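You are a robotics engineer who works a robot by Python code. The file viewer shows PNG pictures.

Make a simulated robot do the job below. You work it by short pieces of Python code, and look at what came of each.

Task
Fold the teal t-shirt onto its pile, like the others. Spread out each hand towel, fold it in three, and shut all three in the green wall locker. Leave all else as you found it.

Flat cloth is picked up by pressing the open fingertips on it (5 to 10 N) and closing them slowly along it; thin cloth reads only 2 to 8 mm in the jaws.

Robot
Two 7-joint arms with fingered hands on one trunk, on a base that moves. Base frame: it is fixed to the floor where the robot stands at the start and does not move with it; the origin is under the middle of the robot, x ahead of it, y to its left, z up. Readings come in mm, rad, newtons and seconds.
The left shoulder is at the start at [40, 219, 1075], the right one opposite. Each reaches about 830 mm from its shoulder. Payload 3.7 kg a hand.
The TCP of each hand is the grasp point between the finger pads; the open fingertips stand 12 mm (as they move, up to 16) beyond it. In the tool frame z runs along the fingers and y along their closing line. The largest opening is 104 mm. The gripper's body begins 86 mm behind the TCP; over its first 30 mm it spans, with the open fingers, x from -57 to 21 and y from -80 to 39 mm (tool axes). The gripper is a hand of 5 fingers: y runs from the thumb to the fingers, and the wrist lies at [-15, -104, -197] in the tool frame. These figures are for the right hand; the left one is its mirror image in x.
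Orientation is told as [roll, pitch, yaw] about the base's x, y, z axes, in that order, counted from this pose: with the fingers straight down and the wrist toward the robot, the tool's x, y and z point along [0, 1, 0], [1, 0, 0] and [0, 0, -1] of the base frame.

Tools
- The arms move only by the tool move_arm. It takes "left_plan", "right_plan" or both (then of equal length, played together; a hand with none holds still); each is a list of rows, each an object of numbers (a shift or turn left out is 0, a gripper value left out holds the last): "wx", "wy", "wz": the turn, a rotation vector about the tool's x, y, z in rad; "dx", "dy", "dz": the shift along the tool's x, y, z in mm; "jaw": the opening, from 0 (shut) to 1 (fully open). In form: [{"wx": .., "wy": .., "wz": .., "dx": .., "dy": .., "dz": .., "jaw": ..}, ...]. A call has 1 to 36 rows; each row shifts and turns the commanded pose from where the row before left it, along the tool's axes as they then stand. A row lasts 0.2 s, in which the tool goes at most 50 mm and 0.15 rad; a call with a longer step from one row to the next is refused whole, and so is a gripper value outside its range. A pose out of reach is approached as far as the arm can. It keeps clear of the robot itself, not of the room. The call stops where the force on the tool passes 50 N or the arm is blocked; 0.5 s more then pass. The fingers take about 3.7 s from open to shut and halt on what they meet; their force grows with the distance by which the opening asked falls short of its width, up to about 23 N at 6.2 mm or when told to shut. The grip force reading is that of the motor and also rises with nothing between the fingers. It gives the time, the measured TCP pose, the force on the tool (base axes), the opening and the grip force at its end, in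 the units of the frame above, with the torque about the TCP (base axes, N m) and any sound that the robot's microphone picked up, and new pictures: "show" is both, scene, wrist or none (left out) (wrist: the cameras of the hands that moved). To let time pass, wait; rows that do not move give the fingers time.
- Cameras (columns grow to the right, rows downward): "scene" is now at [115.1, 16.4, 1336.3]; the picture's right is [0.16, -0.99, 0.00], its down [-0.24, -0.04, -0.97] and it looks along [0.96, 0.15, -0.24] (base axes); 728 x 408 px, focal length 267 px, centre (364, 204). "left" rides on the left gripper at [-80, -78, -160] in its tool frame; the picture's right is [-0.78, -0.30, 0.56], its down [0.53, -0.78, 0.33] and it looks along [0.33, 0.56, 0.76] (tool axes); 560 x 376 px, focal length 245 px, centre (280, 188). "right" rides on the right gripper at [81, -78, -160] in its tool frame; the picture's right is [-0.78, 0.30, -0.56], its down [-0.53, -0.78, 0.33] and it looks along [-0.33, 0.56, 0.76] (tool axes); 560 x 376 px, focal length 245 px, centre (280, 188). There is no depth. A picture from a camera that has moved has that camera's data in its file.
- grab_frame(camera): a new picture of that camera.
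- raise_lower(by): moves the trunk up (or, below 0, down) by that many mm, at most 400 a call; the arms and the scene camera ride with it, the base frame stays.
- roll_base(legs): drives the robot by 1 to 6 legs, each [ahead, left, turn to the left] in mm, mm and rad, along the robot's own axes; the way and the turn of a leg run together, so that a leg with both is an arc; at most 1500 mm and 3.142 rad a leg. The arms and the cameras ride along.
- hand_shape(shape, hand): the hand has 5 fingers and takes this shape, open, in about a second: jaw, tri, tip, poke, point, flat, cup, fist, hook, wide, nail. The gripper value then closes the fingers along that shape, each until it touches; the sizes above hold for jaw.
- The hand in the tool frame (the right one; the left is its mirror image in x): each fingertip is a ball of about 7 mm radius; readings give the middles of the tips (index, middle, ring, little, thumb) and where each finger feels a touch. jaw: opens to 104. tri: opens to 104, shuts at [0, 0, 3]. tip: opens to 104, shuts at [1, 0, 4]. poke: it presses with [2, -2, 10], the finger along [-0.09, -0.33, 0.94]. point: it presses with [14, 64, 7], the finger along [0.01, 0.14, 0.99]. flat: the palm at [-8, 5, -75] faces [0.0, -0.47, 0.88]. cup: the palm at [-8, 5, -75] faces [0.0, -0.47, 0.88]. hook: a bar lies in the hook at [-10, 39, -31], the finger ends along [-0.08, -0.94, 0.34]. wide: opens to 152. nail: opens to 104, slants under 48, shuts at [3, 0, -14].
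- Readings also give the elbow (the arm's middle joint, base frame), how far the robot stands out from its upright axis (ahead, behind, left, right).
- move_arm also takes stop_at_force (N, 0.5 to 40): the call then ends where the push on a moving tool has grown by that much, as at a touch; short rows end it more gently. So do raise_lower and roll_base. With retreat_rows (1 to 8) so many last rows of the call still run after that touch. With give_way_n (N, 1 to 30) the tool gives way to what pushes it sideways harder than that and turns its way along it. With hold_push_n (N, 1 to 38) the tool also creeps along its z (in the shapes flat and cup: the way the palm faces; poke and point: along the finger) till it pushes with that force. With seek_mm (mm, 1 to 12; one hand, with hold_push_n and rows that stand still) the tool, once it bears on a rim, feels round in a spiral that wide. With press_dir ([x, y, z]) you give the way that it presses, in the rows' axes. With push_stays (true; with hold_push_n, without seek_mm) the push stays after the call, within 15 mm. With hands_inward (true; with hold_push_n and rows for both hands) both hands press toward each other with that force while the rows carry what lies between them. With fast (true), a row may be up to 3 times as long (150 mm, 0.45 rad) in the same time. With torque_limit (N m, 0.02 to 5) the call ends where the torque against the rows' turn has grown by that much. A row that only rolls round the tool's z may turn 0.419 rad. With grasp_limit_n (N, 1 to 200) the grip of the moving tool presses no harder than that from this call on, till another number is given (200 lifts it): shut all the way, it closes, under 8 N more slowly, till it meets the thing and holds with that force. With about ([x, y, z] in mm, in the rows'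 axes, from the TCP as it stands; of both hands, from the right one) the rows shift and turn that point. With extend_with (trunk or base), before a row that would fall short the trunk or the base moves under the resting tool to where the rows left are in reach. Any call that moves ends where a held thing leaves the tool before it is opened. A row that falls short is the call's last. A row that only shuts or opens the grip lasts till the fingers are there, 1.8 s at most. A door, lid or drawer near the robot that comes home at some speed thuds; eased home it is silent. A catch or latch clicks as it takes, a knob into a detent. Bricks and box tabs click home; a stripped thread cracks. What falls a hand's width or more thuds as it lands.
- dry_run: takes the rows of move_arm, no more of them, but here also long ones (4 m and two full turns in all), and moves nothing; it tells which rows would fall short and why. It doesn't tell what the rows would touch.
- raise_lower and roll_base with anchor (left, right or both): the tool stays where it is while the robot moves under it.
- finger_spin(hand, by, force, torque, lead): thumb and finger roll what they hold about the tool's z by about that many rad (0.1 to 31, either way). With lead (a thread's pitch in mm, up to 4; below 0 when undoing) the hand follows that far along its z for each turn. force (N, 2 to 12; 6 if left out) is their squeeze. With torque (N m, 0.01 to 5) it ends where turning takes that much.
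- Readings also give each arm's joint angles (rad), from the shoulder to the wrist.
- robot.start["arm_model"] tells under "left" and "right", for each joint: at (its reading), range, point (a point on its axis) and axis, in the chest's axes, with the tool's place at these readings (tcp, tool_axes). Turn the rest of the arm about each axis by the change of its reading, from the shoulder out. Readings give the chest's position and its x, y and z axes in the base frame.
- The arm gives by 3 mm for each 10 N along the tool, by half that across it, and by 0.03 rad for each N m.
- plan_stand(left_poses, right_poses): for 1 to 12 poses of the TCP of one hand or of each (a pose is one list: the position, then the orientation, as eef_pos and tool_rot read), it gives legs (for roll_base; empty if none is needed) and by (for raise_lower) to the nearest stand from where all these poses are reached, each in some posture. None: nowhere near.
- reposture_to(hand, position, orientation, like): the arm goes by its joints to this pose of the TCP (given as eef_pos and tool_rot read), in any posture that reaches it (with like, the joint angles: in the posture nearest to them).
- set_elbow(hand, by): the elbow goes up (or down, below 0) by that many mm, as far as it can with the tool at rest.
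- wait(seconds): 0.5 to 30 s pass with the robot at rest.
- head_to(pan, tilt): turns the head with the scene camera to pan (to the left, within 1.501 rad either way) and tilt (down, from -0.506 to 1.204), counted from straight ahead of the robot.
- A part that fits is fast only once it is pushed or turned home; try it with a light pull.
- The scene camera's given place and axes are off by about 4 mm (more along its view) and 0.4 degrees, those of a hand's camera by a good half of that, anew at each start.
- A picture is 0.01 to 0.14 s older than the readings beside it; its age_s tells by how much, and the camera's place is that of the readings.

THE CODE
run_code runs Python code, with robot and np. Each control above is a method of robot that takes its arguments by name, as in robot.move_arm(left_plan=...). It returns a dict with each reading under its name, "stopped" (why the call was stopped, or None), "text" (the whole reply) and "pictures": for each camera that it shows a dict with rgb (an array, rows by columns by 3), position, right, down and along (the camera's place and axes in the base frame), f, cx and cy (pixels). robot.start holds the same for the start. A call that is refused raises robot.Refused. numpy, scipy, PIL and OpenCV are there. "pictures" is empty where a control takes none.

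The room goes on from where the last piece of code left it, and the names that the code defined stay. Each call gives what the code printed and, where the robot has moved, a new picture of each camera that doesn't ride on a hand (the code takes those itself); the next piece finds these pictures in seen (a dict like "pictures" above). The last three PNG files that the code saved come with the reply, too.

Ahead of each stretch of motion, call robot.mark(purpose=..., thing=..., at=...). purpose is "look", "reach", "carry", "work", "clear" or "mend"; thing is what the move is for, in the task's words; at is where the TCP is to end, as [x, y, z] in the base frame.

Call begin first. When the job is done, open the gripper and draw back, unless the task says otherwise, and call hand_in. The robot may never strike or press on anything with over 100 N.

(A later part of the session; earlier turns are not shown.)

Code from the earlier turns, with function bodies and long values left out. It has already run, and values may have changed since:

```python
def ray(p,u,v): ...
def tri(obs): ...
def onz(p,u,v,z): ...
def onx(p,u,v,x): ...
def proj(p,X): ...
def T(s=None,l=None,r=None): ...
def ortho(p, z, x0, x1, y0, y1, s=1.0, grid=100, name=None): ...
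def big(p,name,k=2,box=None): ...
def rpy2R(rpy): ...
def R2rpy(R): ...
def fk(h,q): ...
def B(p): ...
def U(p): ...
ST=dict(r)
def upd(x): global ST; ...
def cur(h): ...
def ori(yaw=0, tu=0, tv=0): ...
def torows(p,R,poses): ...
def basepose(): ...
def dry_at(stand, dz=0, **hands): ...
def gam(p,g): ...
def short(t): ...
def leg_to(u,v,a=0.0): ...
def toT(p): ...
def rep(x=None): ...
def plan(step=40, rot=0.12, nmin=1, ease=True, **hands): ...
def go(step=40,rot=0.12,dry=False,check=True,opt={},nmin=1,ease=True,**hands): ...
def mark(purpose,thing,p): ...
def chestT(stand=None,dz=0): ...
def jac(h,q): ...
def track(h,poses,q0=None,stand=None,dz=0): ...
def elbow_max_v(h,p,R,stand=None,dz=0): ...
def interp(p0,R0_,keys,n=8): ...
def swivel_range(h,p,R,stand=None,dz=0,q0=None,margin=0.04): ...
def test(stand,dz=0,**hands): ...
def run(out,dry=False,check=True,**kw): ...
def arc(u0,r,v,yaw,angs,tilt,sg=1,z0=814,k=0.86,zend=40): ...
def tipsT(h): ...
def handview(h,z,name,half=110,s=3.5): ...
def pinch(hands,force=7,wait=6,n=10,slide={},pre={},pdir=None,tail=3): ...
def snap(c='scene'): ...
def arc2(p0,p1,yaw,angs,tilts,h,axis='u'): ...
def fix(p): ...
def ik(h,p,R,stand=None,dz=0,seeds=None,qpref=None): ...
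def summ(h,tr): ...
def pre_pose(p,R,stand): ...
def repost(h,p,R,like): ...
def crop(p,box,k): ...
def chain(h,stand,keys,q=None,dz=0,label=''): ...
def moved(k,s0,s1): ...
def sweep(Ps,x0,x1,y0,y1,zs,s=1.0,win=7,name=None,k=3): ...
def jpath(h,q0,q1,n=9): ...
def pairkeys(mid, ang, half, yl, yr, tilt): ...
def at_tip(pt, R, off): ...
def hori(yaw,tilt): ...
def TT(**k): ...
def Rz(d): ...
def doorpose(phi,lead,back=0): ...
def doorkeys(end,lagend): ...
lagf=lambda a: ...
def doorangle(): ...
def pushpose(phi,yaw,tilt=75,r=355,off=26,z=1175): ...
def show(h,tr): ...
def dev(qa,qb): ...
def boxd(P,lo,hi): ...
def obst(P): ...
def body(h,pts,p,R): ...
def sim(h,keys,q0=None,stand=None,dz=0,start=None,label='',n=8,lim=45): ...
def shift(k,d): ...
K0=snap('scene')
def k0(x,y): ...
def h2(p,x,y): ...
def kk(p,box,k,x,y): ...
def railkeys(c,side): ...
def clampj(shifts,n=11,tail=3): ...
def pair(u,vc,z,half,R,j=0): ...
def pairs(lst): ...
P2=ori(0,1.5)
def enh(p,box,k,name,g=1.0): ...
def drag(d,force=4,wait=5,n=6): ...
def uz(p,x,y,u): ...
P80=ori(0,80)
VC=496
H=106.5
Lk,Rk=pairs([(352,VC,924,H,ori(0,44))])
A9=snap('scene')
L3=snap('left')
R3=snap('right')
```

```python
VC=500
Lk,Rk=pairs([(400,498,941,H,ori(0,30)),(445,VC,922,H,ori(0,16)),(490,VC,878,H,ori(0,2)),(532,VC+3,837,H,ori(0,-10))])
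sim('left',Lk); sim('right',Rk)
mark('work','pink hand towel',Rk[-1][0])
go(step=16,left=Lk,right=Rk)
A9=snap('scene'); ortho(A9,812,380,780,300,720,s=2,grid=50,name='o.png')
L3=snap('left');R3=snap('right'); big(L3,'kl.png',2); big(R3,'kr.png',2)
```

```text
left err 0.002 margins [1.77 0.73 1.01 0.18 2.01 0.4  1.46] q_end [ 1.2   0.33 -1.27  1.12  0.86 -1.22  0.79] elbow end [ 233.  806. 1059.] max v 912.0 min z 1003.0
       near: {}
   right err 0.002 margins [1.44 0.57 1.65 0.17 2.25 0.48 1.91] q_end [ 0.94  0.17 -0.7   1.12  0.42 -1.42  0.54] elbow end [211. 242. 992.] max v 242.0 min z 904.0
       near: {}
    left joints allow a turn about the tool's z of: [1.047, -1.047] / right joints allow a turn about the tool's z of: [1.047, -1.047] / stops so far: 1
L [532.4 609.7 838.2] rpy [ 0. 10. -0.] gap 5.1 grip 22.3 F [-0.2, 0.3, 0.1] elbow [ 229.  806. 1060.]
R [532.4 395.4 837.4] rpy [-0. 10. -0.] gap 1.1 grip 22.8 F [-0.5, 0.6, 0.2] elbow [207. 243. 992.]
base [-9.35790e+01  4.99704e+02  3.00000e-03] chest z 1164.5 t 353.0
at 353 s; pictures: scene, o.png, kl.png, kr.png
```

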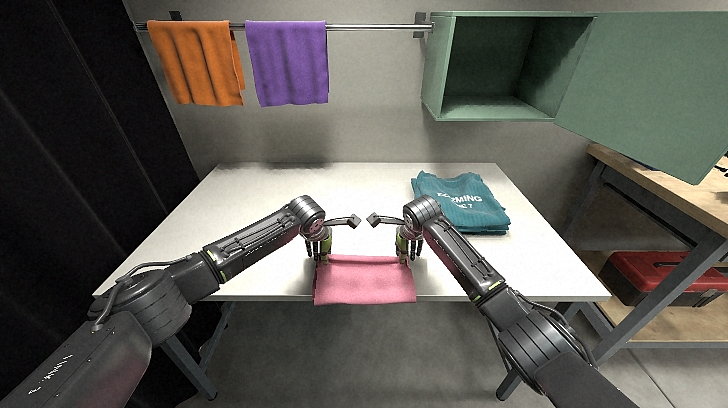

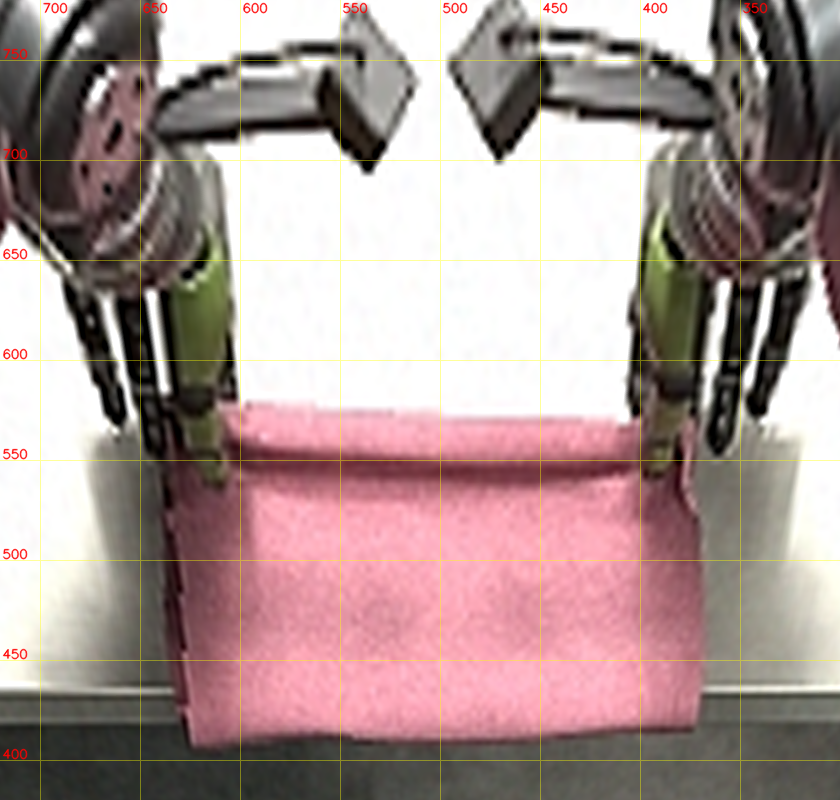

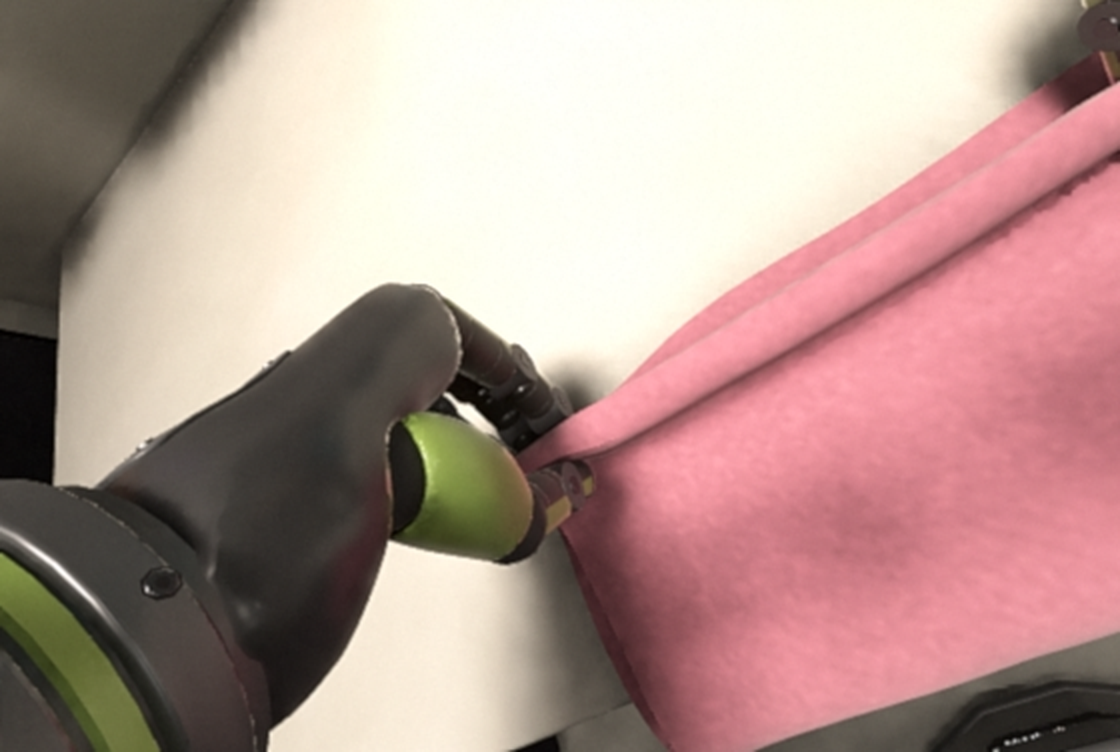

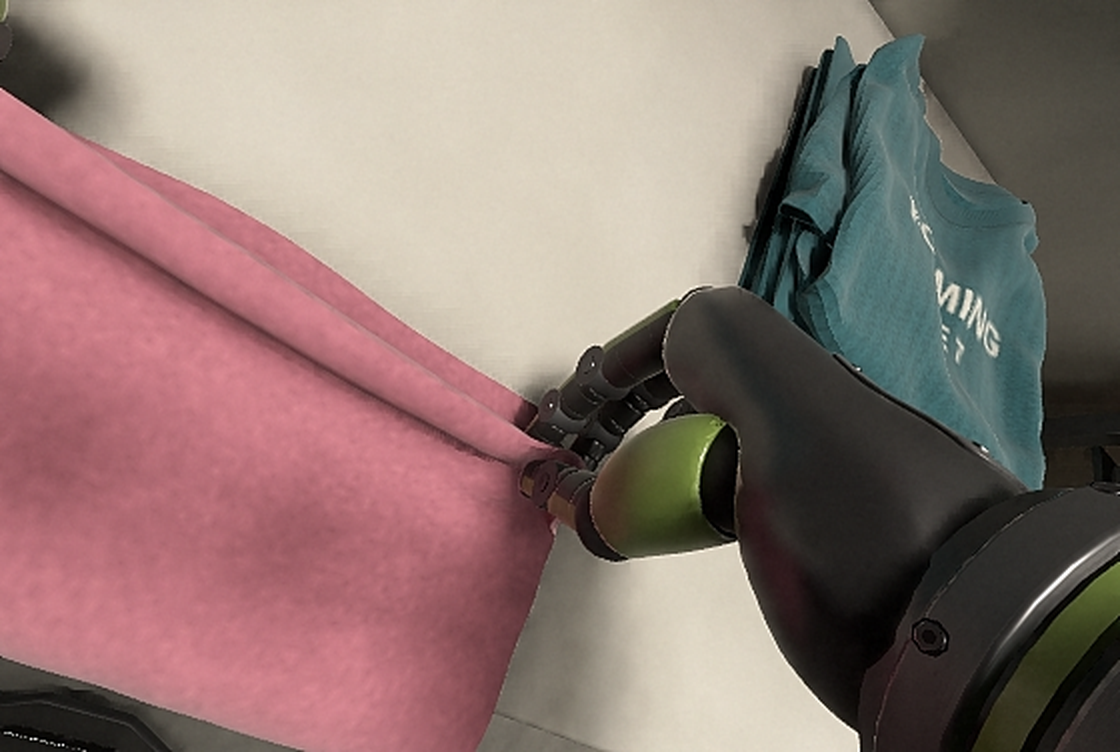

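```python
VC=502
Lk,Rk=pairs([(543,VC,837,H,ori(0,-10),0.15),(558,VC,840,H,ori(0,-8),0.32)])
mark('clear','pink hand towel',Rk[-1][0])
go(step=6,nmin=6,ease=False,left=Lk,right=Rk)
L3=snap('left');R3=snap('right'); big(L3,'kl.png',2); big(R3,'kr.png',2)
A9=snap('scene'); ortho(A9,812,380,780,300,720,s=2,grid=50,name='o.png')
```

```text
left joints allow a turn about the tool's z of: [0.873, -0.873] / right joints allow a turn about the tool's z of: [0.873, -0.873] / stops so far: 1
L [558.6 607.8 838.7] rpy [-0.  8.  0.] gap 33.1 grip 0.1 F [0.0, 0.8, -0.2] elbow [ 235.  788. 1064.]
R [558.6 395.7 839.4] rpy [ 0.  8. -0.] gap 31.0 grip 0.1 F [-0.5, 0.5, -0.3] elbow [ 218.  256. 1007.]
base [-9.35790e+01  4.99704e+02  3.00000e-03] chest z 1164.5 t 354.5
at 355 s; pictures: scene, kl.png, kr.png, o.png
```

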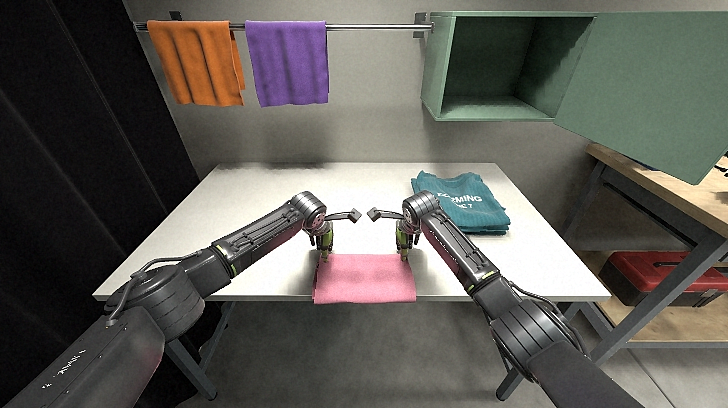

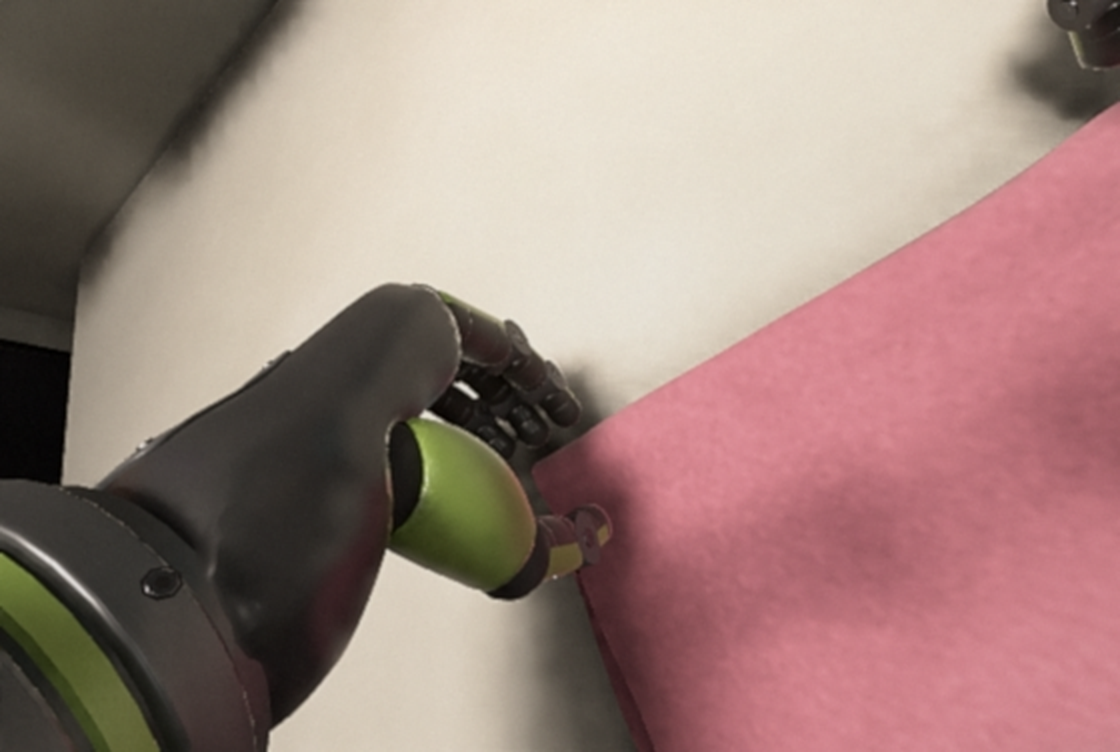

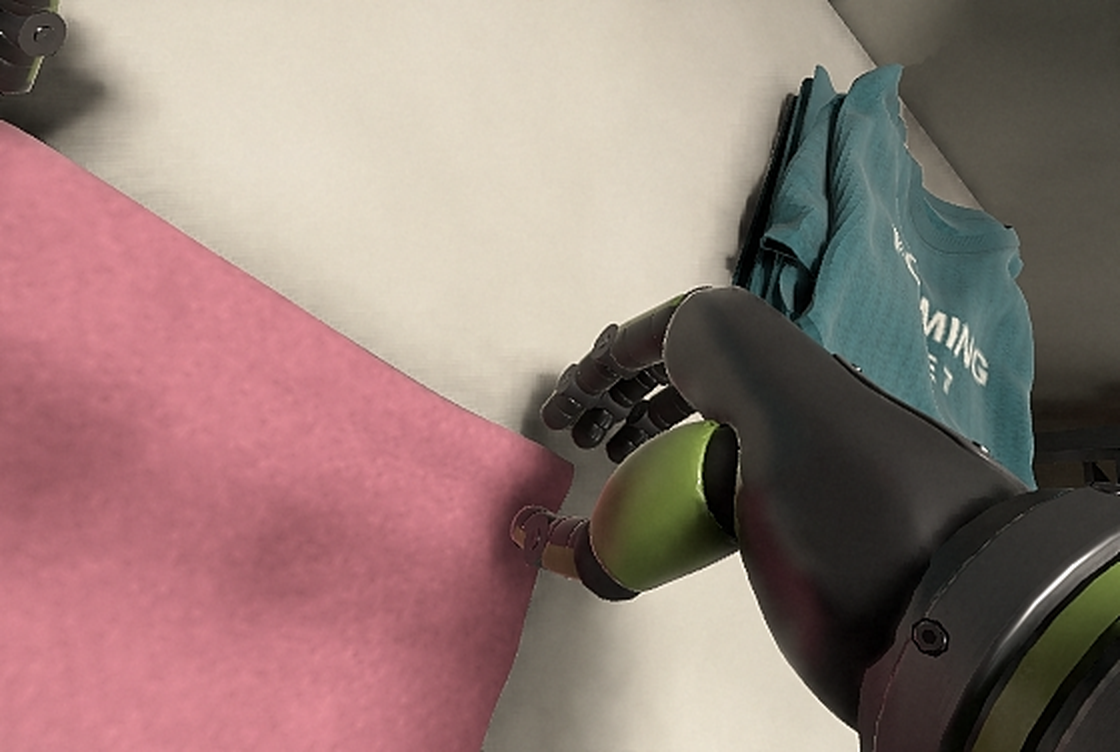

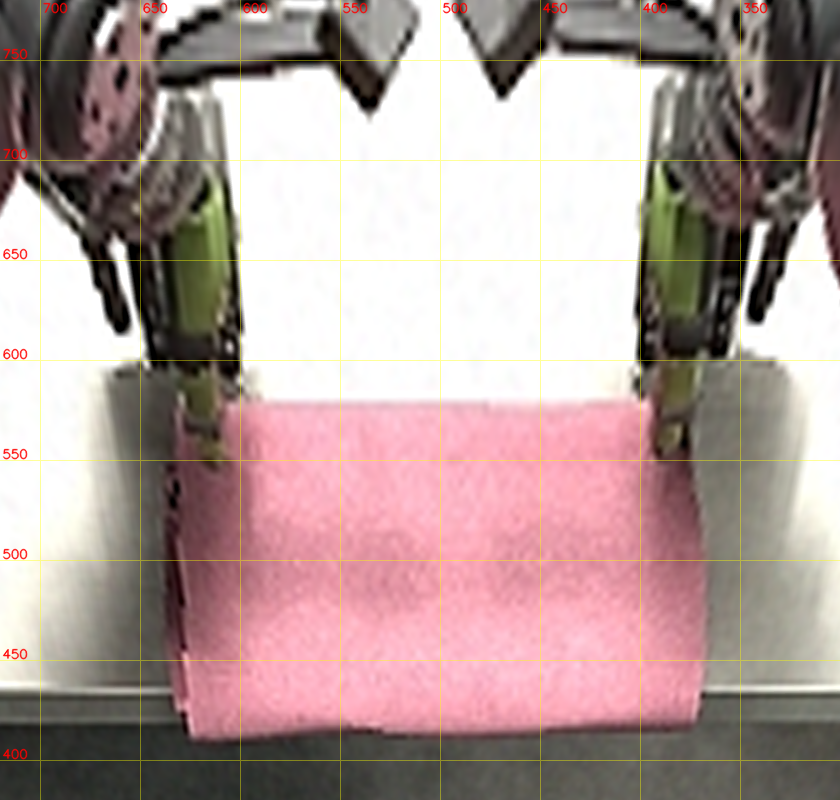

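```python
VC=499
Lk,Rk=pairs([(548,501,860,H,ori(0,-5),0.42),(470,VC,862,H,ori(0,0),0.6),(435,VC,834,H,P2,0.65)])
sim('left',Lk); sim('right',Rk)
mark('reach','pink hand towel',[417,392,824])
go(step=20,left=Lk,right=Rk)
drag({'left':[-15,0,0],'right':[-20,0,0]},force=3,wait=5,n=3)
L3=snap('left');R3=snap('right'); big(L3,'kl.png',2); big(R3,'kr.png',2)
A9=snap('scene'); ortho(A9,812,340,740,300,720,s=2,grid=50,name='o.png')
```

```text
left err 0.001 margins [1.75 0.68 1.23 0.73 2.02 0.68 1.79] q_end [ 1.04  0.58 -1.33  1.78  0.51 -1.32  1.21] elbow end [ 186.  879. 1031.] max v 879.0 min z 1031.0
       near: {}
   right err 0.001 margins [1.76 0.53 1.84 0.73 2.46 0.48 2.25] q_end [ 0.61  0.36 -0.72  1.79  0.22 -1.5   0.75] elbow end [132. 182. 926.] max v 254.0 min z 926.0
       near: {'pile': (44, 'fing')}
    left joints allow a turn about the tool's z of: [2.793, -2.618] / right joints allow a turn about the tool's z of: [1.222, -2.793] / stops so far: 1
L [434.2 606.2 834.4] rpy [ 0. -2. -0.] gap 66.7 grip 0.0 F [0.3, 0.4, -0.2] elbow [ 183.  879. 1033.]
R [434.4 392.4 834.2] rpy [-0. -2. -0.] gap 68.0 grip 0.1 F [-0.5, 0.4, 0.0] elbow [131. 180. 928.]
base [-9.35790e+01  4.99704e+02  3.00000e-03] chest z 1164.1 t 356.7
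    left joints allow a turn about the tool's z of: [3.491, -2.094] / right joints allow a turn about the tool's z of: [1.222, -3.665] / stops so far: 1
L [420.1 606.3 824.3] rpy [ 0. -2. -0.] gap 67.1 grip 0.1 F [0.6, 0.5, 0.8] elbow [ 176.  883. 1026.]
R [414.6 391.7 824.3] rpy [-0. -2. -0.] gap 68.2 grip 0.1 F [-0.4, 0.7, 0.6] elbow [116. 174. 920.]
base [-9.35790e+01  4.99704e+02  3.00000e-03] chest z 1164.1 t 358.8
at 359 s; pictures: scene, kl.png, kr.png, o.png
```

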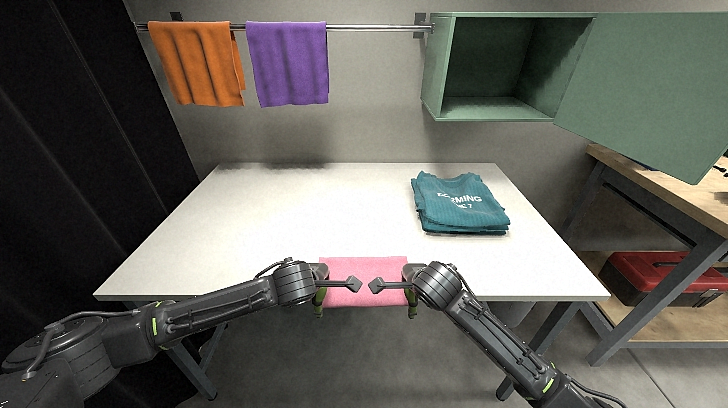

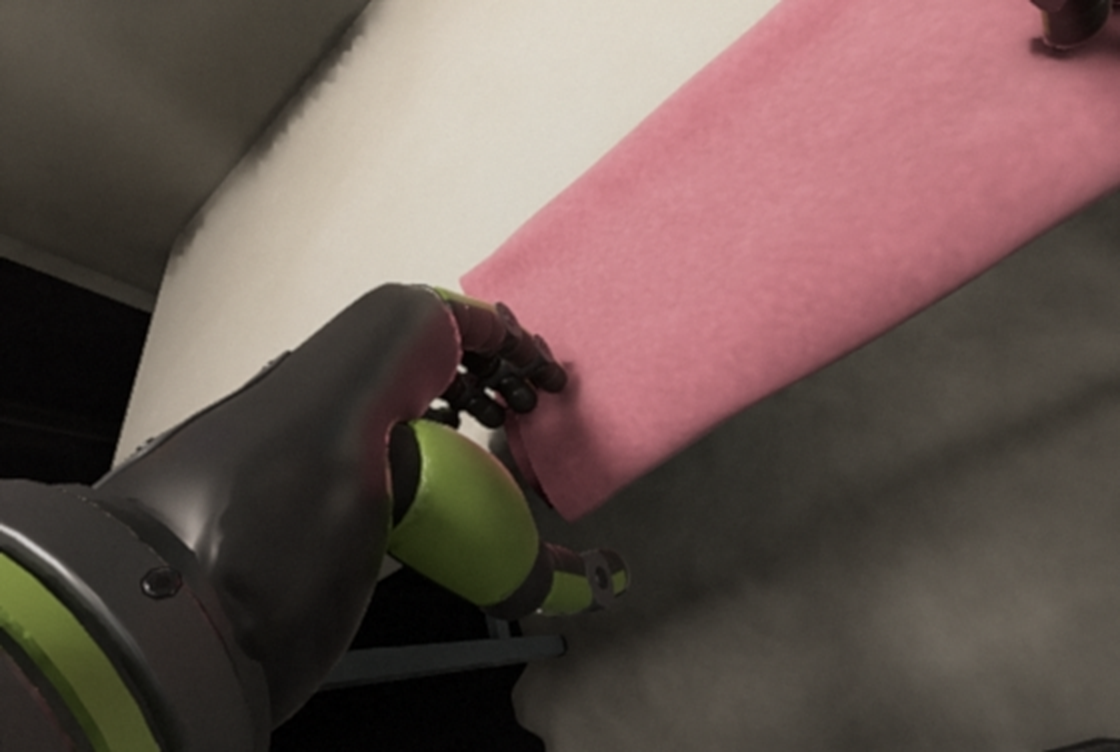

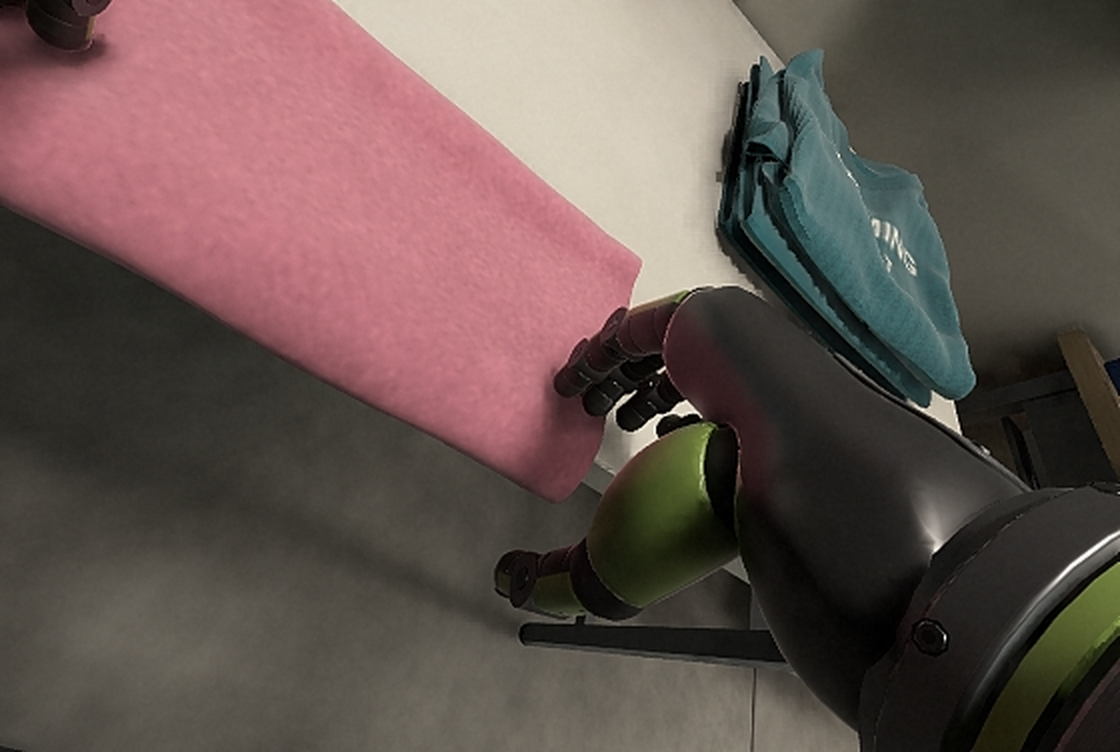

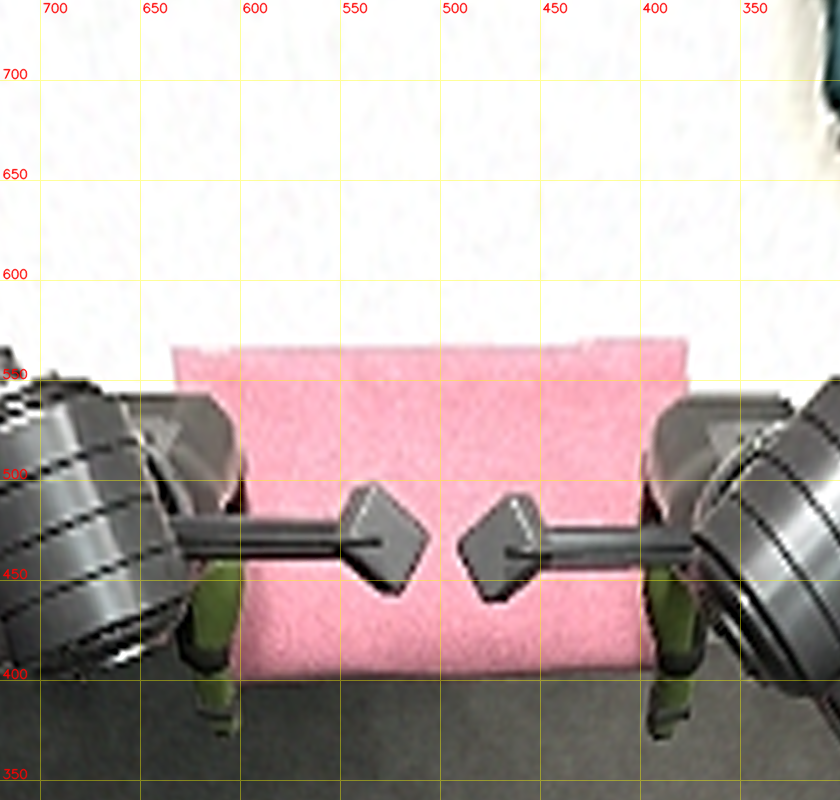

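```python
VC=498; H=105.5
Lk,Rk=pairs([(406,VC,833,H,ori(0,20),0.65),(399,VC,816,H,ori(0,50),0.65),(412,VC,806,H,ori(0,72),0.62),(431,VC,805,H,P80,0.55)])
Rk[-1]=(np.array([428,392.5,803.]),P80,0.55)
sim('left',Lk); sim('right',Rk)
mark('reach','pink hand towel',Rk[-1][0])
go(step=16,left=Lk,right=Rk)
L3=snap('left');R3=snap('right'); big(L3,'kl.png',2); big(R3,'kr.png',2)
```

```text
left err 0.002 margins [1.76 0.8  0.9  0.5  1.43 0.45 0.71] q_end [ 0.62  0.4  -1.67  1.25 -1.43 -1.56  2.3 ] elbow end [119. 825. 920.] max v 899.0 min z 920.0
       near: {}
   right err 0.002 margins [1.25 0.74 1.55 0.49 0.93 0.52 0.66] q_end [ 0.25  0.34 -1.02  1.26 -1.94 -1.2   2.34] elbow end [ 33. 193. 872.] max v 193.0 min z 872.0
       near: {}
    left joints allow a turn about the tool's z of: [5.061, -1.396] / right joints allow a turn about the tool's z of: [1.396, -1.396] / stops so far: 1
L [430.  603.  804.8] rpy [ -2. -80.   2.] gap 55.9 grip 0.0 F [0.1, 0.7, -0.6] elbow [115. 824. 919.]
R [427.9 392.6 803.4] rpy [ -0. -80.   1.] gap 57.0 grip 0.1 F [0.0, 0.5, 0.1] elbow [ 30. 193. 871.]
base [-9.35790e+01  4.99704e+02  3.00000e-03] chest z 1163.5 t 362.1
at 362 s; pictures: scene, kl.png, kr.png
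```

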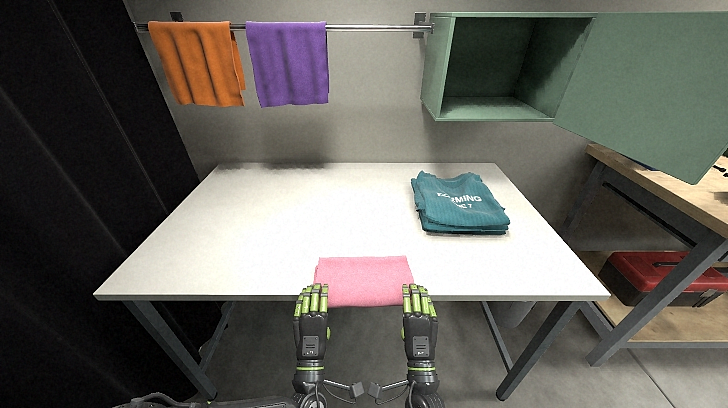

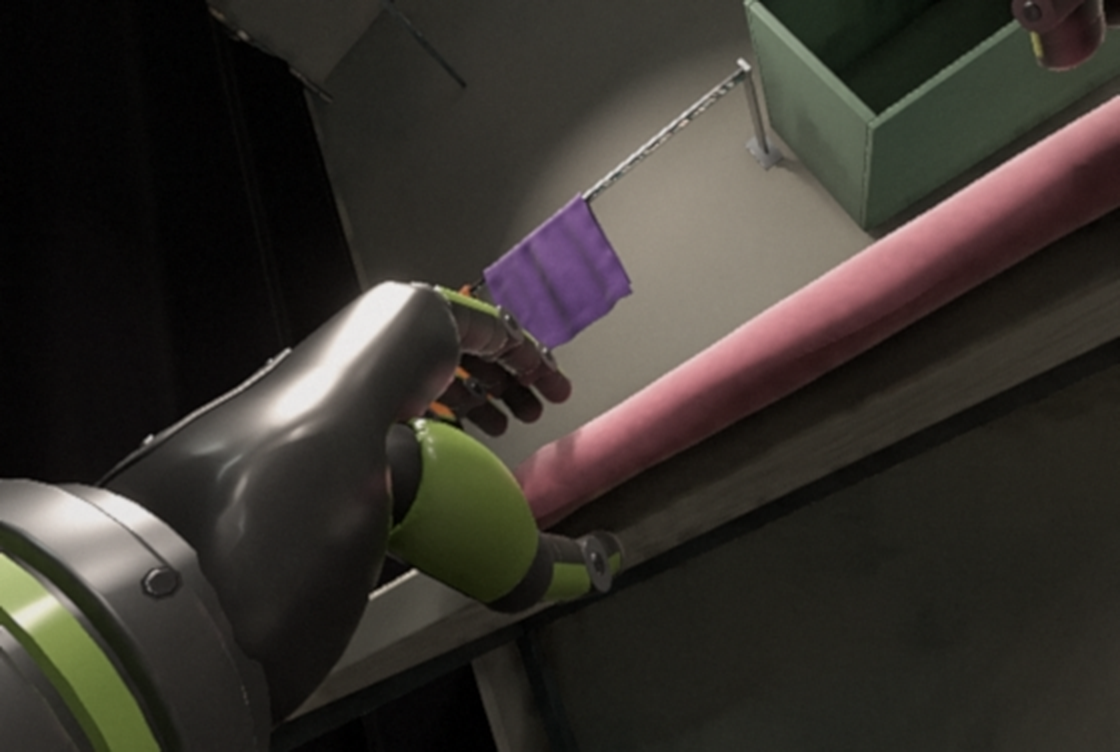

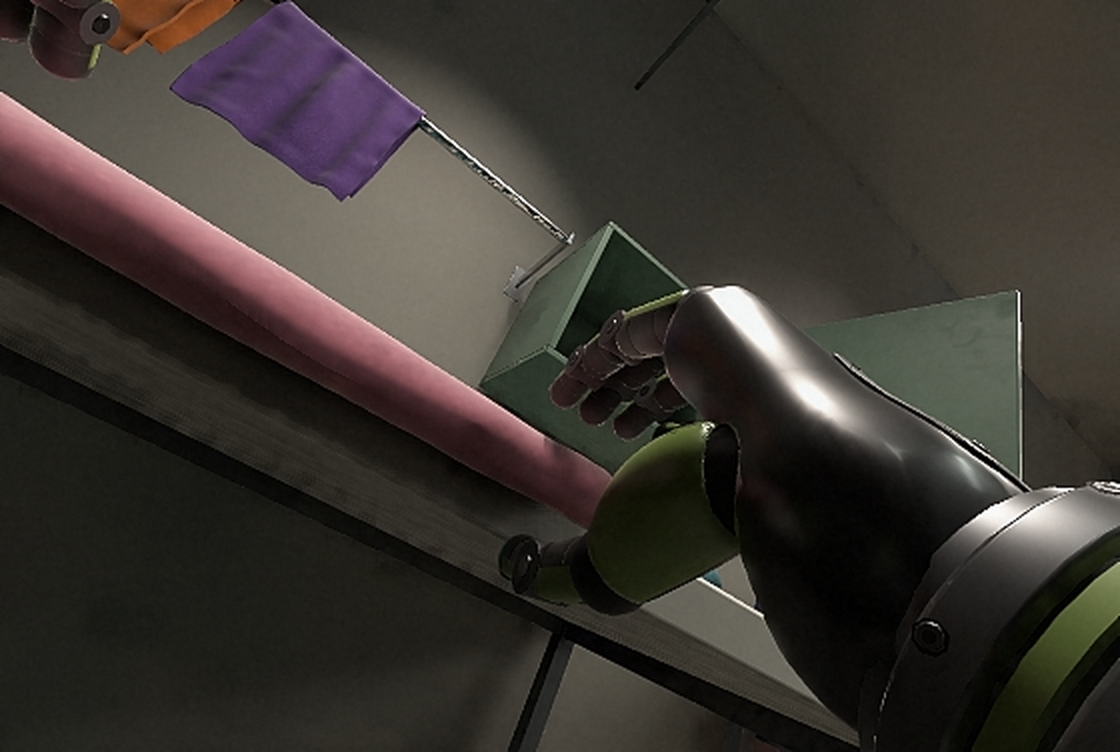

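```python
clampj({'left':[0,0,3],'right':[0,0,3]},n=8,tail=1)
print('door inner face',[np.round(onz(K0,x,y,1102)) for x,y in [(582,266),(620,287),(680,325),(727,355)]])
def lockersim(st,DZ,zf=1117,vc=65,pre=520,verbose=True):
    out={}
    u0,v0,a0=basepose()
    for h,s in (('left',1),('right',-1)):
        k1=[((455,498+s*105.5,900),ori(0,70)),((u0+pre+40,v0+s*105.5,1150),ori(0,72)),((u0+pre+40,v0+s*105.5,zf+155-DZ),ori(0,75))]
        q,e=sim(h,k1,label='lift ')
        A=Rz(np.degrees(st[2])); p=np.array([st[0],st[1],0])+A@np.array([pre+40,s*105.5,zf+155]); 
        k2=[((880,vc+s*105.5,zf+155),ori(0,75)),((1068,vc+s*105.5,zf+142),ori(0,75)),((1020,vc+s*105.5,zf+85),ori(0,58)),((962,vc+s*105.5,zf+25),ori(0,42)),((900,vc+s*105.5,zf+30),ori(0,42)),((830,vc+s*105.5,zf+50),ori(0,60))]
        q,e=sim(h,k2,q0=q,stand=st,dz=DZ,start=(p,A@ori(0,75)),label='in   ')
for st,DZ in [((275,170,0.0),0),((285,220,0.0),0),((270,260,-0.25),0),((270,170,0.0),-90)]:
    print('==',st,DZ); lockersim(st,DZ)
```

```text
left_mean force: [-0.05, 0.54, -0.18] / right_mean force: [-0.42, 0.32, -0.02] / left joints allow a turn about the tool's z of: [4.887, -1.571] / right joints allow a turn about the tool's z of: [1.396, -1.396] / stops so far: 1
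L [430.6 602.9 808.1] rpy [ -2. -80.   2.] gap 12.7 grip 22.7 F [-0.4, 0.2, 0.6] elbow [116. 826. 921.]
R [427.9 392.8 806. ] rpy [ -0. -80.   0.] gap 10.6 grip 22.7 F [-0.5, 0.2, 0.4] elbow [ 30. 191. 872.]
base [-9.35790e+01  4.99704e+02  3.00000e-03] chest z 1163.5 t 365.4
door inner face [array([ 891., -123., 1102.]), array([ 821., -140., 1102.]), array([ 732., -151., 1102.]), array([ 683., -156., 1102.])]
== (275, 170, 0.0) 0
lift    left err 0.001 margins [1.59 0.83 0.92 0.33 1.46 0.48 0.77] q_end [ 1.38  0.63 -1.14  2.16 -0.3  -1.38  1.27] elbow end [ 208.  893. 1122.] max v 904.0 min z 926.0
       near: {'table': (43, 'thumb')}
in      left err 0.002 margins [1.44 0.41 1.25 0.39 2.26 0.37 1.32] q_end [ 1.36  0.32 -1.32  2.03 -0.25 -1.64  1.31] elbow end [ 616.  470. 1104.] max v 551.0 min z 1104.0
       near: {'lockL': (16, 'knuck'), 'lockB': (15, 'thumb'), 'lockT': (38, 'fing'), 'rail': (40, 'fing')}
lift    right err 0.002 margins [1.37 0.72 1.57 0.32 0.96 0.81 0.72] q_end [ 0.94  0.32 -0.61  2.16 -0.39 -1.19  0.74] elbow end [204. 195. 998.] max v 195.0 min z 873.0
       near: {'table': (44, 'thumb')}
in      right err 0.002 margins [1.8  0.66 1.91 0.23 2.46 0.76 2.07] q_end [ 0.76  0.78 -0.53  2.28 -0.05 -1.15  0.93] elbow end [ 488. -263. 1006.] max v -123.0 min z 999.0
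       near: {'door': (-63, 'fore'), 'lockR': (14, 'knuck'), 'lockB': (15, 'thumb'), 'lockT': (38, 'fing')}
== (285, 220, 0.0) 0
lift    left err 0.001 margins [1.59 0.83 0.92 0.33 1.46 0.48 0.77] q_end [ 1.38  0.63 -1.14  2.16 -0.3  -1.38  1.27] elbow end [ 208.  893. 1122.] max v 904.0 min z 926.0
       near: {'table': (43, 'thumb')}
in      left err 0.002 margins [1.42 0.28 1.23 0.39 2.26 0.31 1.3 ] q_end [ 1.36  0.15 -1.34  1.93 -0.29 -1.7   1.29] elbow end [ 635.  469. 1103.] max v 595.0 min z 1103.0
       near: {'lockL': (16, 'knuck'), 'lockB': (15, 'thumb'), 'lockT': (38, 'fing'), 'rail': (40, 'fing')}
lift    right err 0.002 margins [1.37 0.72 1.57 0.32 0.96 0.81 0.72] q_end [ 0.94  0.32 -0.61  2.16 -0.39 -1.19  0.74] elbow end [204. 195. 998.] max v 195.0 min z 873.0
       near: {'table': (44, 'thumb')}
in      right err 0.002 margins [1.81 0.77 1.92 0.22 2.45 0.85 1.98] q_end [ 0.66  0.99 -0.43  2.29  0.04 -1.01  1.03] elbow end [ 451. -258. 1031.] max v -102.0 min z 999.0
       near: {'door': (-63, 'fore'), 'lockR': (14, 'knuck'), 'lockB': (15, 'thumb'), 'lockT': (38, 'fing')}
== (270, 260, -0.25) 0
lift    left err 0.001 margins [1.59 0.83 0.92 0.33 1.46 0.48 0.77] q_end [ 1.38  0.63 -1.14  2.16 -0.3  -1.38  1.27] elbow end [ 208.  893. 1122.] max v 904.0 min z 926.0
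       near: {'table': (43, 'thumb')}
in      left err 0.002 margins [1.46 0.56 1.25 0.39 2.31 0.17 1.42] q_end [ 1.36  0.3  -1.31  1.98 -0.32 -1.84  1.27] elbow end [ 675.  462. 1104.] max v 553.0 min z 1104.0
       near: {'lockL': (16, 'knuck'), 'lockB': (15, 'thumb'), 'lockT': (38, 'fing'), 'rail': (40, 'fing')}
lift    right err 0.002 margins [1.37 0.72 1.57 0.32 0.96 0.81 0.72] q_end [ 0.94  0.32 -0.61  2.16 -0.39 -1.19  0.74] elbow end [204. 195. 998.] max v 195.0 min z 873.0
       near: {'table': (44, 'thumb')}
in      right err 0.002 margins [1.5  0.37 1.36 0.39 2.29 0.89 1.77] q_end [ 1.15  0.87 -1.    2.    0.01 -0.78  1.23] elbow end [ 394. -236. 1085.] max v -25.0 min z 1001.0
       near: {'door': (-65, 'fore'), 'lockR': (14, 'knuck'), 'lockB': (15, 'thumb'), 'lockT': (38, 'fing')}
== (270, 170, 0.0) -90
lift    left err 0.0 margins [1.39 0.83 0.92 0.33 1.46 0.48 0.77] q_end [ 1.58  0.58 -1.04  2.05 -0.06 -1.37  1.15] elbow end [ 220.  879. 1176.] max v 904.0 min z 926.0
       near: {'table': (43, 'thumb')}
in      left err 0.002 margins [1.27 0.32 1.37 0.5  2.41 0.37 1.46] q_end [ 1.54  0.28 -1.2   1.96 -0.04 -1.64  1.21] elbow end [ 620.  461. 1074.] max v 537.0 min z 1074.0
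       near: {'lockL': (16, 'knuck'), 'lockB': (15, 'thumb'), 'lockT': (38, 'fing'), 'rail': (40, 'fing')}
lift    right err 0.0 margins [1.37 0.65 1.57 0.32 0.96 0.7  0.72] q_end [ 1.21  0.25 -0.55  2.05 -0.21 -1.3   0.63] elbow end [ 243.  213. 1070.] max v 213.0 min z 873.0
       near: {'table': (44, 'thumb')}
in      right err 0.002 margins [1.57 0.63 2.02 0.32 2.49 0.6  2.3 ] q_end [ 1.01  0.64 -0.43  2.2   0.16 -1.31  0.7 ] elbow end [ 539. -231.  951.] max v -112.0 min z 951.0
       near: {'door': (-41, 'fore'), 'lockR': (14, 'knuck'), 'lockB': (15, 'thumb'), 'lockT': (38, 'fing')}
at 365 s; pictures: scene
```

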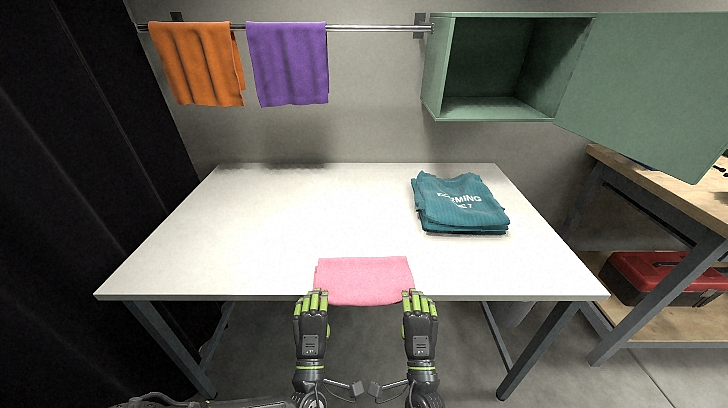

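```python
def detail(h,keys,q0,st,DZ,start,what=('door',),n=4):
    ps=interp(start[0],start[1],[(np.array(k[0],float),k[1]) for k in keys],n)
    tr=track(h,ps,q0=q0,stand=st,dz=DZ); rows=[]
    for a,t in zip(ps,tr):
        L,r,nm=body(h,t[1],a[0],a[1]); o=obst(L)
        rows.append((np.round(a[0]).astype(int).tolist(),np.round(t[1][3]).astype(int).tolist(),{k:(int((o[k]-r).min()),nm[(o[k]-r).argmin()]) for k in what},np.round(t[0],2).tolist(),round(float(t[2]),3)))
    return rows
DOOR=97.5
zf=1117; vc=68
for st,DZ,q2p in [((260,200,0.0),0,-0.1),((260,200,0.0),-100,-0.1),((265,260,-0.2),0,-0.1),((265,260,-0.2),-100,-0.1)]:
    A=Rz(np.degrees(st[2])); s=-1
    p=np.array([st[0],st[1],0])+A@np.array([570,s*105.5,zf+155]); R=A@ori(0,75)
    q,e,err=ik('right',p,R,stand=st,dz=DZ,qpref=[1.0,q2p,-0.2,2.1,-0.2,-1.2,0.3])
    print('==',st,DZ,np.round(q,2),np.round(e),err)
    k2=[((900,vc+s*105.5,zf+155),ori(0,75)),((1068,vc+s*105.5,zf+142),ori(0,75)),((962,vc+s*105.5,zf+25),ori(0,42)),((905,vc+s*105.5,zf+30),ori(0,42))]
    for r in detail('right',k2,q,st,DZ,(p,R),n=2): print('   ',r)
```

```text
== (260, 200, 0.0) 0 [ 0.76 -0.07 -0.31  2.12 -0.38 -0.99  0.27] [532.  10. 949.] 5.382155155198839e-07
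    ([865, 28, 1272], [538, -44, 956], {'door': (73, 'fore')}, [0.79, 0.09, -0.18, 2.04, -0.16, -0.88, 0.26], 0.001)
    ([900, -38, 1272], [539, -96, 969], {'door': (14, 'fore')}, [0.82, 0.25, -0.09, 1.9, 0.04, -0.75, 0.24], 0.001)
    ([984, -38, 1266], [566, -81, 1002], {'door': (8, 'wrist')}, [0.96, 0.21, -0.13, 1.52, 0.01, -0.51, 0.23], 0.001)
    ([1068, -38, 1259], [597, -62, 1061], {'door': (-2, 'wrist')}, [1.17, 0.15, -0.15, 1.01, -0.01, -0.22, 0.22], 0.0)
    ([1015, -38, 1200], [575, -90, 1021], {'door': (4, 'fore')}, [1.03, 0.24, -0.2, 1.38, 0.1, -0.71, 0.23], 0.0)
    ([962, -38, 1142], [560, -107, 1004], {'door': (-1, 'fore')}, [0.95, 0.29, -0.21, 1.58, 0.19, -1.11, 0.23], 0.0)
    ([934, -38, 1144], [550, -114, 993], {'door': (-2, 'fore')}, [0.91, 0.32, -0.2, 1.72, 0.2, -1.19, 0.25], 0.0)
    ([905, -38, 1147], [541, -120, 984], {'door': (-2, 'fore')}, [0.86, 0.34, -0.18, 1.84, 0.21, -1.27, 0.26], 0.0)
== (260, 200, 0.0) -100 [ 1.08 -0.13 -0.24  2.   -0.29 -1.17  0.17] [586.  28. 934.] 1.4414387838130753e-07
    ([865, 28, 1272], [591, -19, 936], {'door': (84, 'fing')}, [1.09, 0.01, -0.11, 1.92, -0.09, -1.06, 0.12], 0.001)
    ([900, -38, 1272], [590, -65, 944], {'door': (14, 'fing')}, [1.11, 0.15, -0.02, 1.78, 0.1, -0.94, 0.06], 0.001)
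    ([984, -38, 1266], [602, -57, 973], {'door': (8, 'wrist')}, [1.21, 0.13, -0.05, 1.41, 0.1, -0.66, 0.04], 0.001)
    ([1068, -38, 1259], [615, -50, 1034], {'door': (-2, 'wrist')}, [1.41, 0.11, -0.09, 0.87, 0.14, -0.32, 0.0], 0.001)
    ([1015, -38, 1200], [606, -57, 988], {'door': (4, 'wrist')}, [1.26, 0.12, -0.07, 1.26, 0.12, -0.86, 0.03], 0.0)
    ([962, -38, 1142], [600, -64, 968], {'door': (9, 'wrist')}, [1.2, 0.15, -0.06, 1.47, 0.14, -1.28, 0.05], 0.0)
    ([934, -38, 1144], [595, -67, 958], {'door': (13, 'wrist')}, [1.16, 0.16, -0.06, 1.6, 0.14, -1.38, 0.06], 0.0)
    ([905, -38, 1147], [592, -70, 950], {'door': (13, 'knuck')}, [1.13, 0.17, -0.05, 1.72, 0.15, -1.47, 0.07], 0.0)
== (265, 260, -0.2) 0 [ 0.76 -0.07 -0.31  2.12 -0.38 -0.99  0.27] [494.  20. 949.] 5.382149433035638e-07
    ([851, 3, 1272], [498, -31, 964], {'door': (65, 'fing')}, [0.83, 0.08, -0.22, 1.94, -0.1, -0.81, 0.27], 0.001)
    ([900, -38, 1272], [500, -83, 994], {'door': (14, 'fing')}, [0.93, 0.24, -0.22, 1.69, 0.19, -0.59, 0.23], 0.0)
    ([984, -38, 1266], [534, -64, 1037], {'door': (8, 'wrist')}, [1.09, 0.16, -0.28, 1.26, 0.19, -0.34, 0.2], 0.0)
    ([1068, -38, 1259], [567, -39, 1132], {'door': (-2, 'wrist')}, [1.41, 0.07, -0.48, 0.54, 0.3, 0.06, 0.22], 0.0)
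    ([1015, -38, 1200], [541, -71, 1063], {'door': (4, 'wrist')}, [1.18, 0.19, -0.4, 1.1, 0.31, -0.52, 0.19], 0.001)
    ([962, -38, 1142], [523, -94, 1041], {'door': (5, 'fore')}, [1.1, 0.27, -0.42, 1.34, 0.38, -0.92, 0.22], 0.0)
    ([934, -38, 1144], [510, -105, 1027], {'door': (1, 'fore')}, [1.04, 0.31, -0.4, 1.49, 0.38, -1.0, 0.25], 0.0)
    ([905, -38, 1147], [497, -115, 1017], {'door': (0, 'fore')}, [1.0, 0.35, -0.38, 1.63, 0.38, -1.08, 0.28], 0.0)
== (265, 260, -0.2) -100 [ 1.08 -0.13 -0.24  2.   -0.29 -1.17  0.17] [551.  27. 934.] 1.4414374193040048e-07
    ([851, 3, 1272], [549, -14, 942], {'door': (65, 'fing')}, [1.11, -0.01, -0.14, 1.82, -0.02, -0.98, 0.14], 0.001)
    ([900, -38, 1272], [547, -56, 962], {'door': (14, 'fing')}, [1.18, 0.12, -0.11, 1.57, 0.27, -0.77, 0.05], 0.0)
    ([984, -38, 1266], [562, -44, 1005], {'door': (8, 'wrist')}, [1.32, 0.07, -0.17, 1.14, 0.31, -0.48, -0.02], 0.0)
    ([1068, -38, 1259], [566, -9, 1139], {'door': (-1, 'wrist')}, [1.8, 0.01, -1.4, 0.13, 0.92, 0.15, 0.53], 0.009)
    ([1015, -38, 1200], [529, -127, 1108], {'door': (-37, 'upper')}, [1.7, 0.41, -1.24, 0.96, 0.52, -0.44, 0.83], 0.0)
    ([962, -38, 1142], [500, -164, 1118], {'door': (-68, 'upper')}, [1.75, 0.55, -1.35, 1.22, 0.84, -0.72, 0.73], 0.001)
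    ([934, -38, 1144], [483, -183, 1116], {'door': (-65, 'fore')}, [1.75, 0.63, -1.34, 1.37, 0.81, -0.79, 0.79], 0.0)
    ([905, -38, 1147], [466, -199, 1115], {'door': (-65, 'fore')}, [1.76, 0.71, -1.33, 1.51, 0.79, -0.84, 0.84], 0.0)
at 365 s; pictures: none, as the robot has not moved
```

```python
u0,v0,a0=basepose(); H=105
PI=ori(-5,75)
def pairy(u,vc,z,half,R,j=0): return pair(u,vc,z,half,R,j)
Lk,Rk=pairs([(432,498,835,H,P80),(448,492,920,H,ori(0,76)),(u0+555,v0-50,1130,H,ori(-3,74)),(u0+565,v0-90,1275,H,PI)])
ql,el=sim('left',Lk); qr,er=sim('right',Rk)
st=(280,190,0.0); d=np.array([280-u0,190-v0,0])
q,e,err=ik('right',er[0]+d,er[1],stand=st,qpref=[0.8,0.0,-0.1,2.1,-0.2,-1.0,0.3]); print(np.round(q,2),np.round(e))
Li,Ri=pairs([(915,68,1275,H,PI),(1068,68,1260,H,PI),(1020,68,1200,H,ori(-5,58)),(962,68,1142,H,ori(-5,42)),(905,68,1147,H,ori(-5,42))])
sim('left',Li,q0=ql,stand=st,start=(el[0]+d,el[1])); sim('right',Ri,q0=q,stand=st,start=(er[0]+d,er[1]))
mark('carry','pink hand towel',[962,-37,1142])
go(step=26,left=Lk,right=Rk)
print(ST['right_joint angles'])
L3=snap('left');R3=snap('right'); big(L3,'kl.png',1); big(R3,'kr.png',1)
```

```text
left err 0.002 margins [1.57 0.75 0.91 0.42 1.44 0.45 0.73] q_end [ 1.4   0.35 -1.17  2.   -0.36 -1.42  1.14] elbow end [ 246.  812. 1120.] max v 878.0 min z 921.0
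       near: {}
   right err 0.002 margins [1.38 0.75 1.56 0.28 0.93 0.83 0.68] q_end [ 0.91  0.6  -0.51  2.2  -0.23 -1.12  0.93] elbow end [ 170.  111. 1014.] max v 190.0 min z 872.0
       near: {}
[ 0.74  0.03 -0.08  2.2  -0.14 -0.99  0.2 ] [548. -36. 943.]
   left err 0.002 margins [1.46 0.39 1.36 0.55 2.24 0.57 1.43] q_end [ 1.39  0.22 -1.16  1.68  0.13 -1.44  1.09] elbow end [ 630.  462. 1117.] max v 498.0 min z 1117.0
       near: {'lockL': (7, 'wrist'), 'lockB': (15, 'thumb'), 'lockT': (30, 'fing'), 'rail': (39, 'fing')}
   right err 0.002 margins [1.87 0.44 2.49 0.35 2.73 0.64 2.77] q_end [ 0.81  0.13 -0.05  1.93  0.03 -1.37  0.18] elbow end [562. -68. 962.] max v -39.0 min z 945.0
       near: {'door': (7, 'wrist'), 'lockR': (14, 'fing'), 'lockB': (15, 'thumb'), 'lockT': (34, 'fing')}
    left joints allow a turn about the tool's z of: [4.887, -1.571] / right joints allow a turn about the tool's z of: [2.094, -5.236] / stops so far: 1
L [ 471.9  513.3 1274. ] rpy [ 18. -74. -19.] gap 9.7 grip 23.0 F [-0.2, 0.4, -1.1] elbow [ 242.  814. 1122.]
R [ 472.   303.7 1274.4] rpy [ 19. -74. -20.] gap 7.8 grip 23.1 F [-0.4, 0.5, -0.3] elbow [ 168.  111. 1016.]
base [-9.35790e+01  4.99704e+02  3.00000e-03] chest z 1163.9 t 370.6
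[0.923, 0.592, -0.518, 2.192, -0.246, -1.121, 0.935]
at 371 s; pictures: scene, kl.png, kr.png
```

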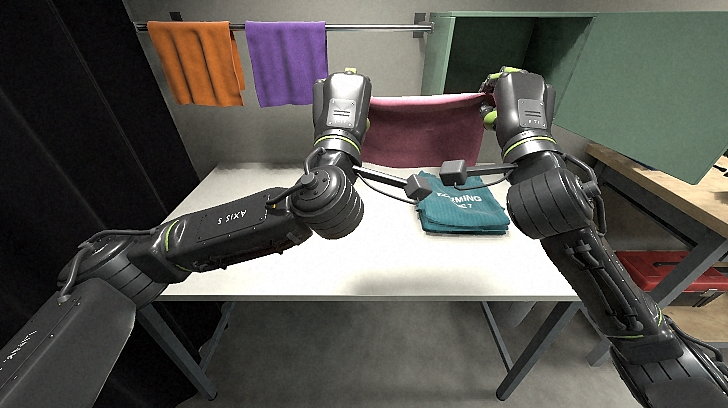

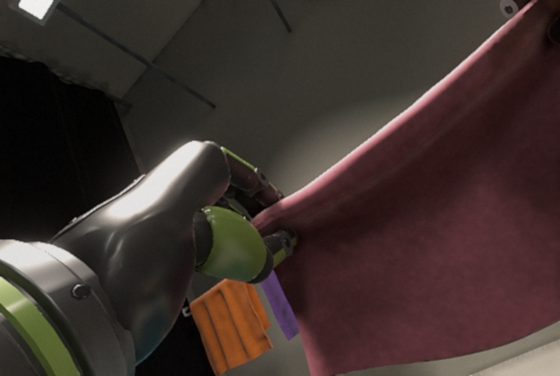

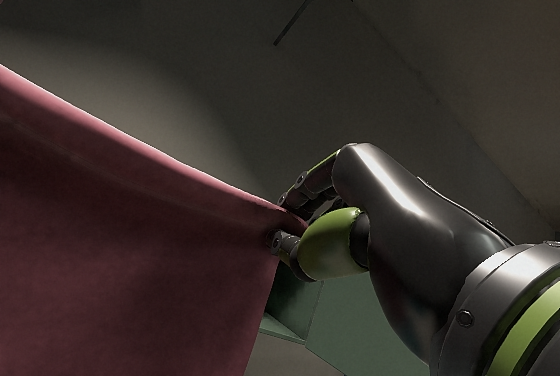

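```python
print(np.round(ori(-5,75),2),np.round(hori(-5,75),2))
rep(robot.set_elbow(hand='right',by=-68))
print(ST['right_joint angles'])
```

```text
[[ 0.02  0.26  0.97]
 [ 1.   -0.09  0.  ]
 [ 0.08  0.96 -0.26]] [[ 0.09  0.26  0.96]
 [ 1.   -0.02 -0.08]
 [ 0.    0.97 -0.26]]
    stops so far: 1
L [ 472.   514.4 1273.7] rpy [ 18. -74. -19.] gap 9.7 grip 23.1 F [0.0, 0.5, -1.1] elbow [ 242.  814. 1121.]
R [ 471.9  305.7 1274.5] rpy [ 19. -74. -20.] gap 7.8 grip 22.7 F [-0.6, 0.7, -0.1] elbow [173. 233. 950.]
base [-9.35790e+01  4.99704e+02  3.00000e-03] chest z 1163.3 t 371.9
[0.759, 0.161, -0.175, 2.194, -0.188, -1.014, 0.386]
at 372 s; pictures: scene
```

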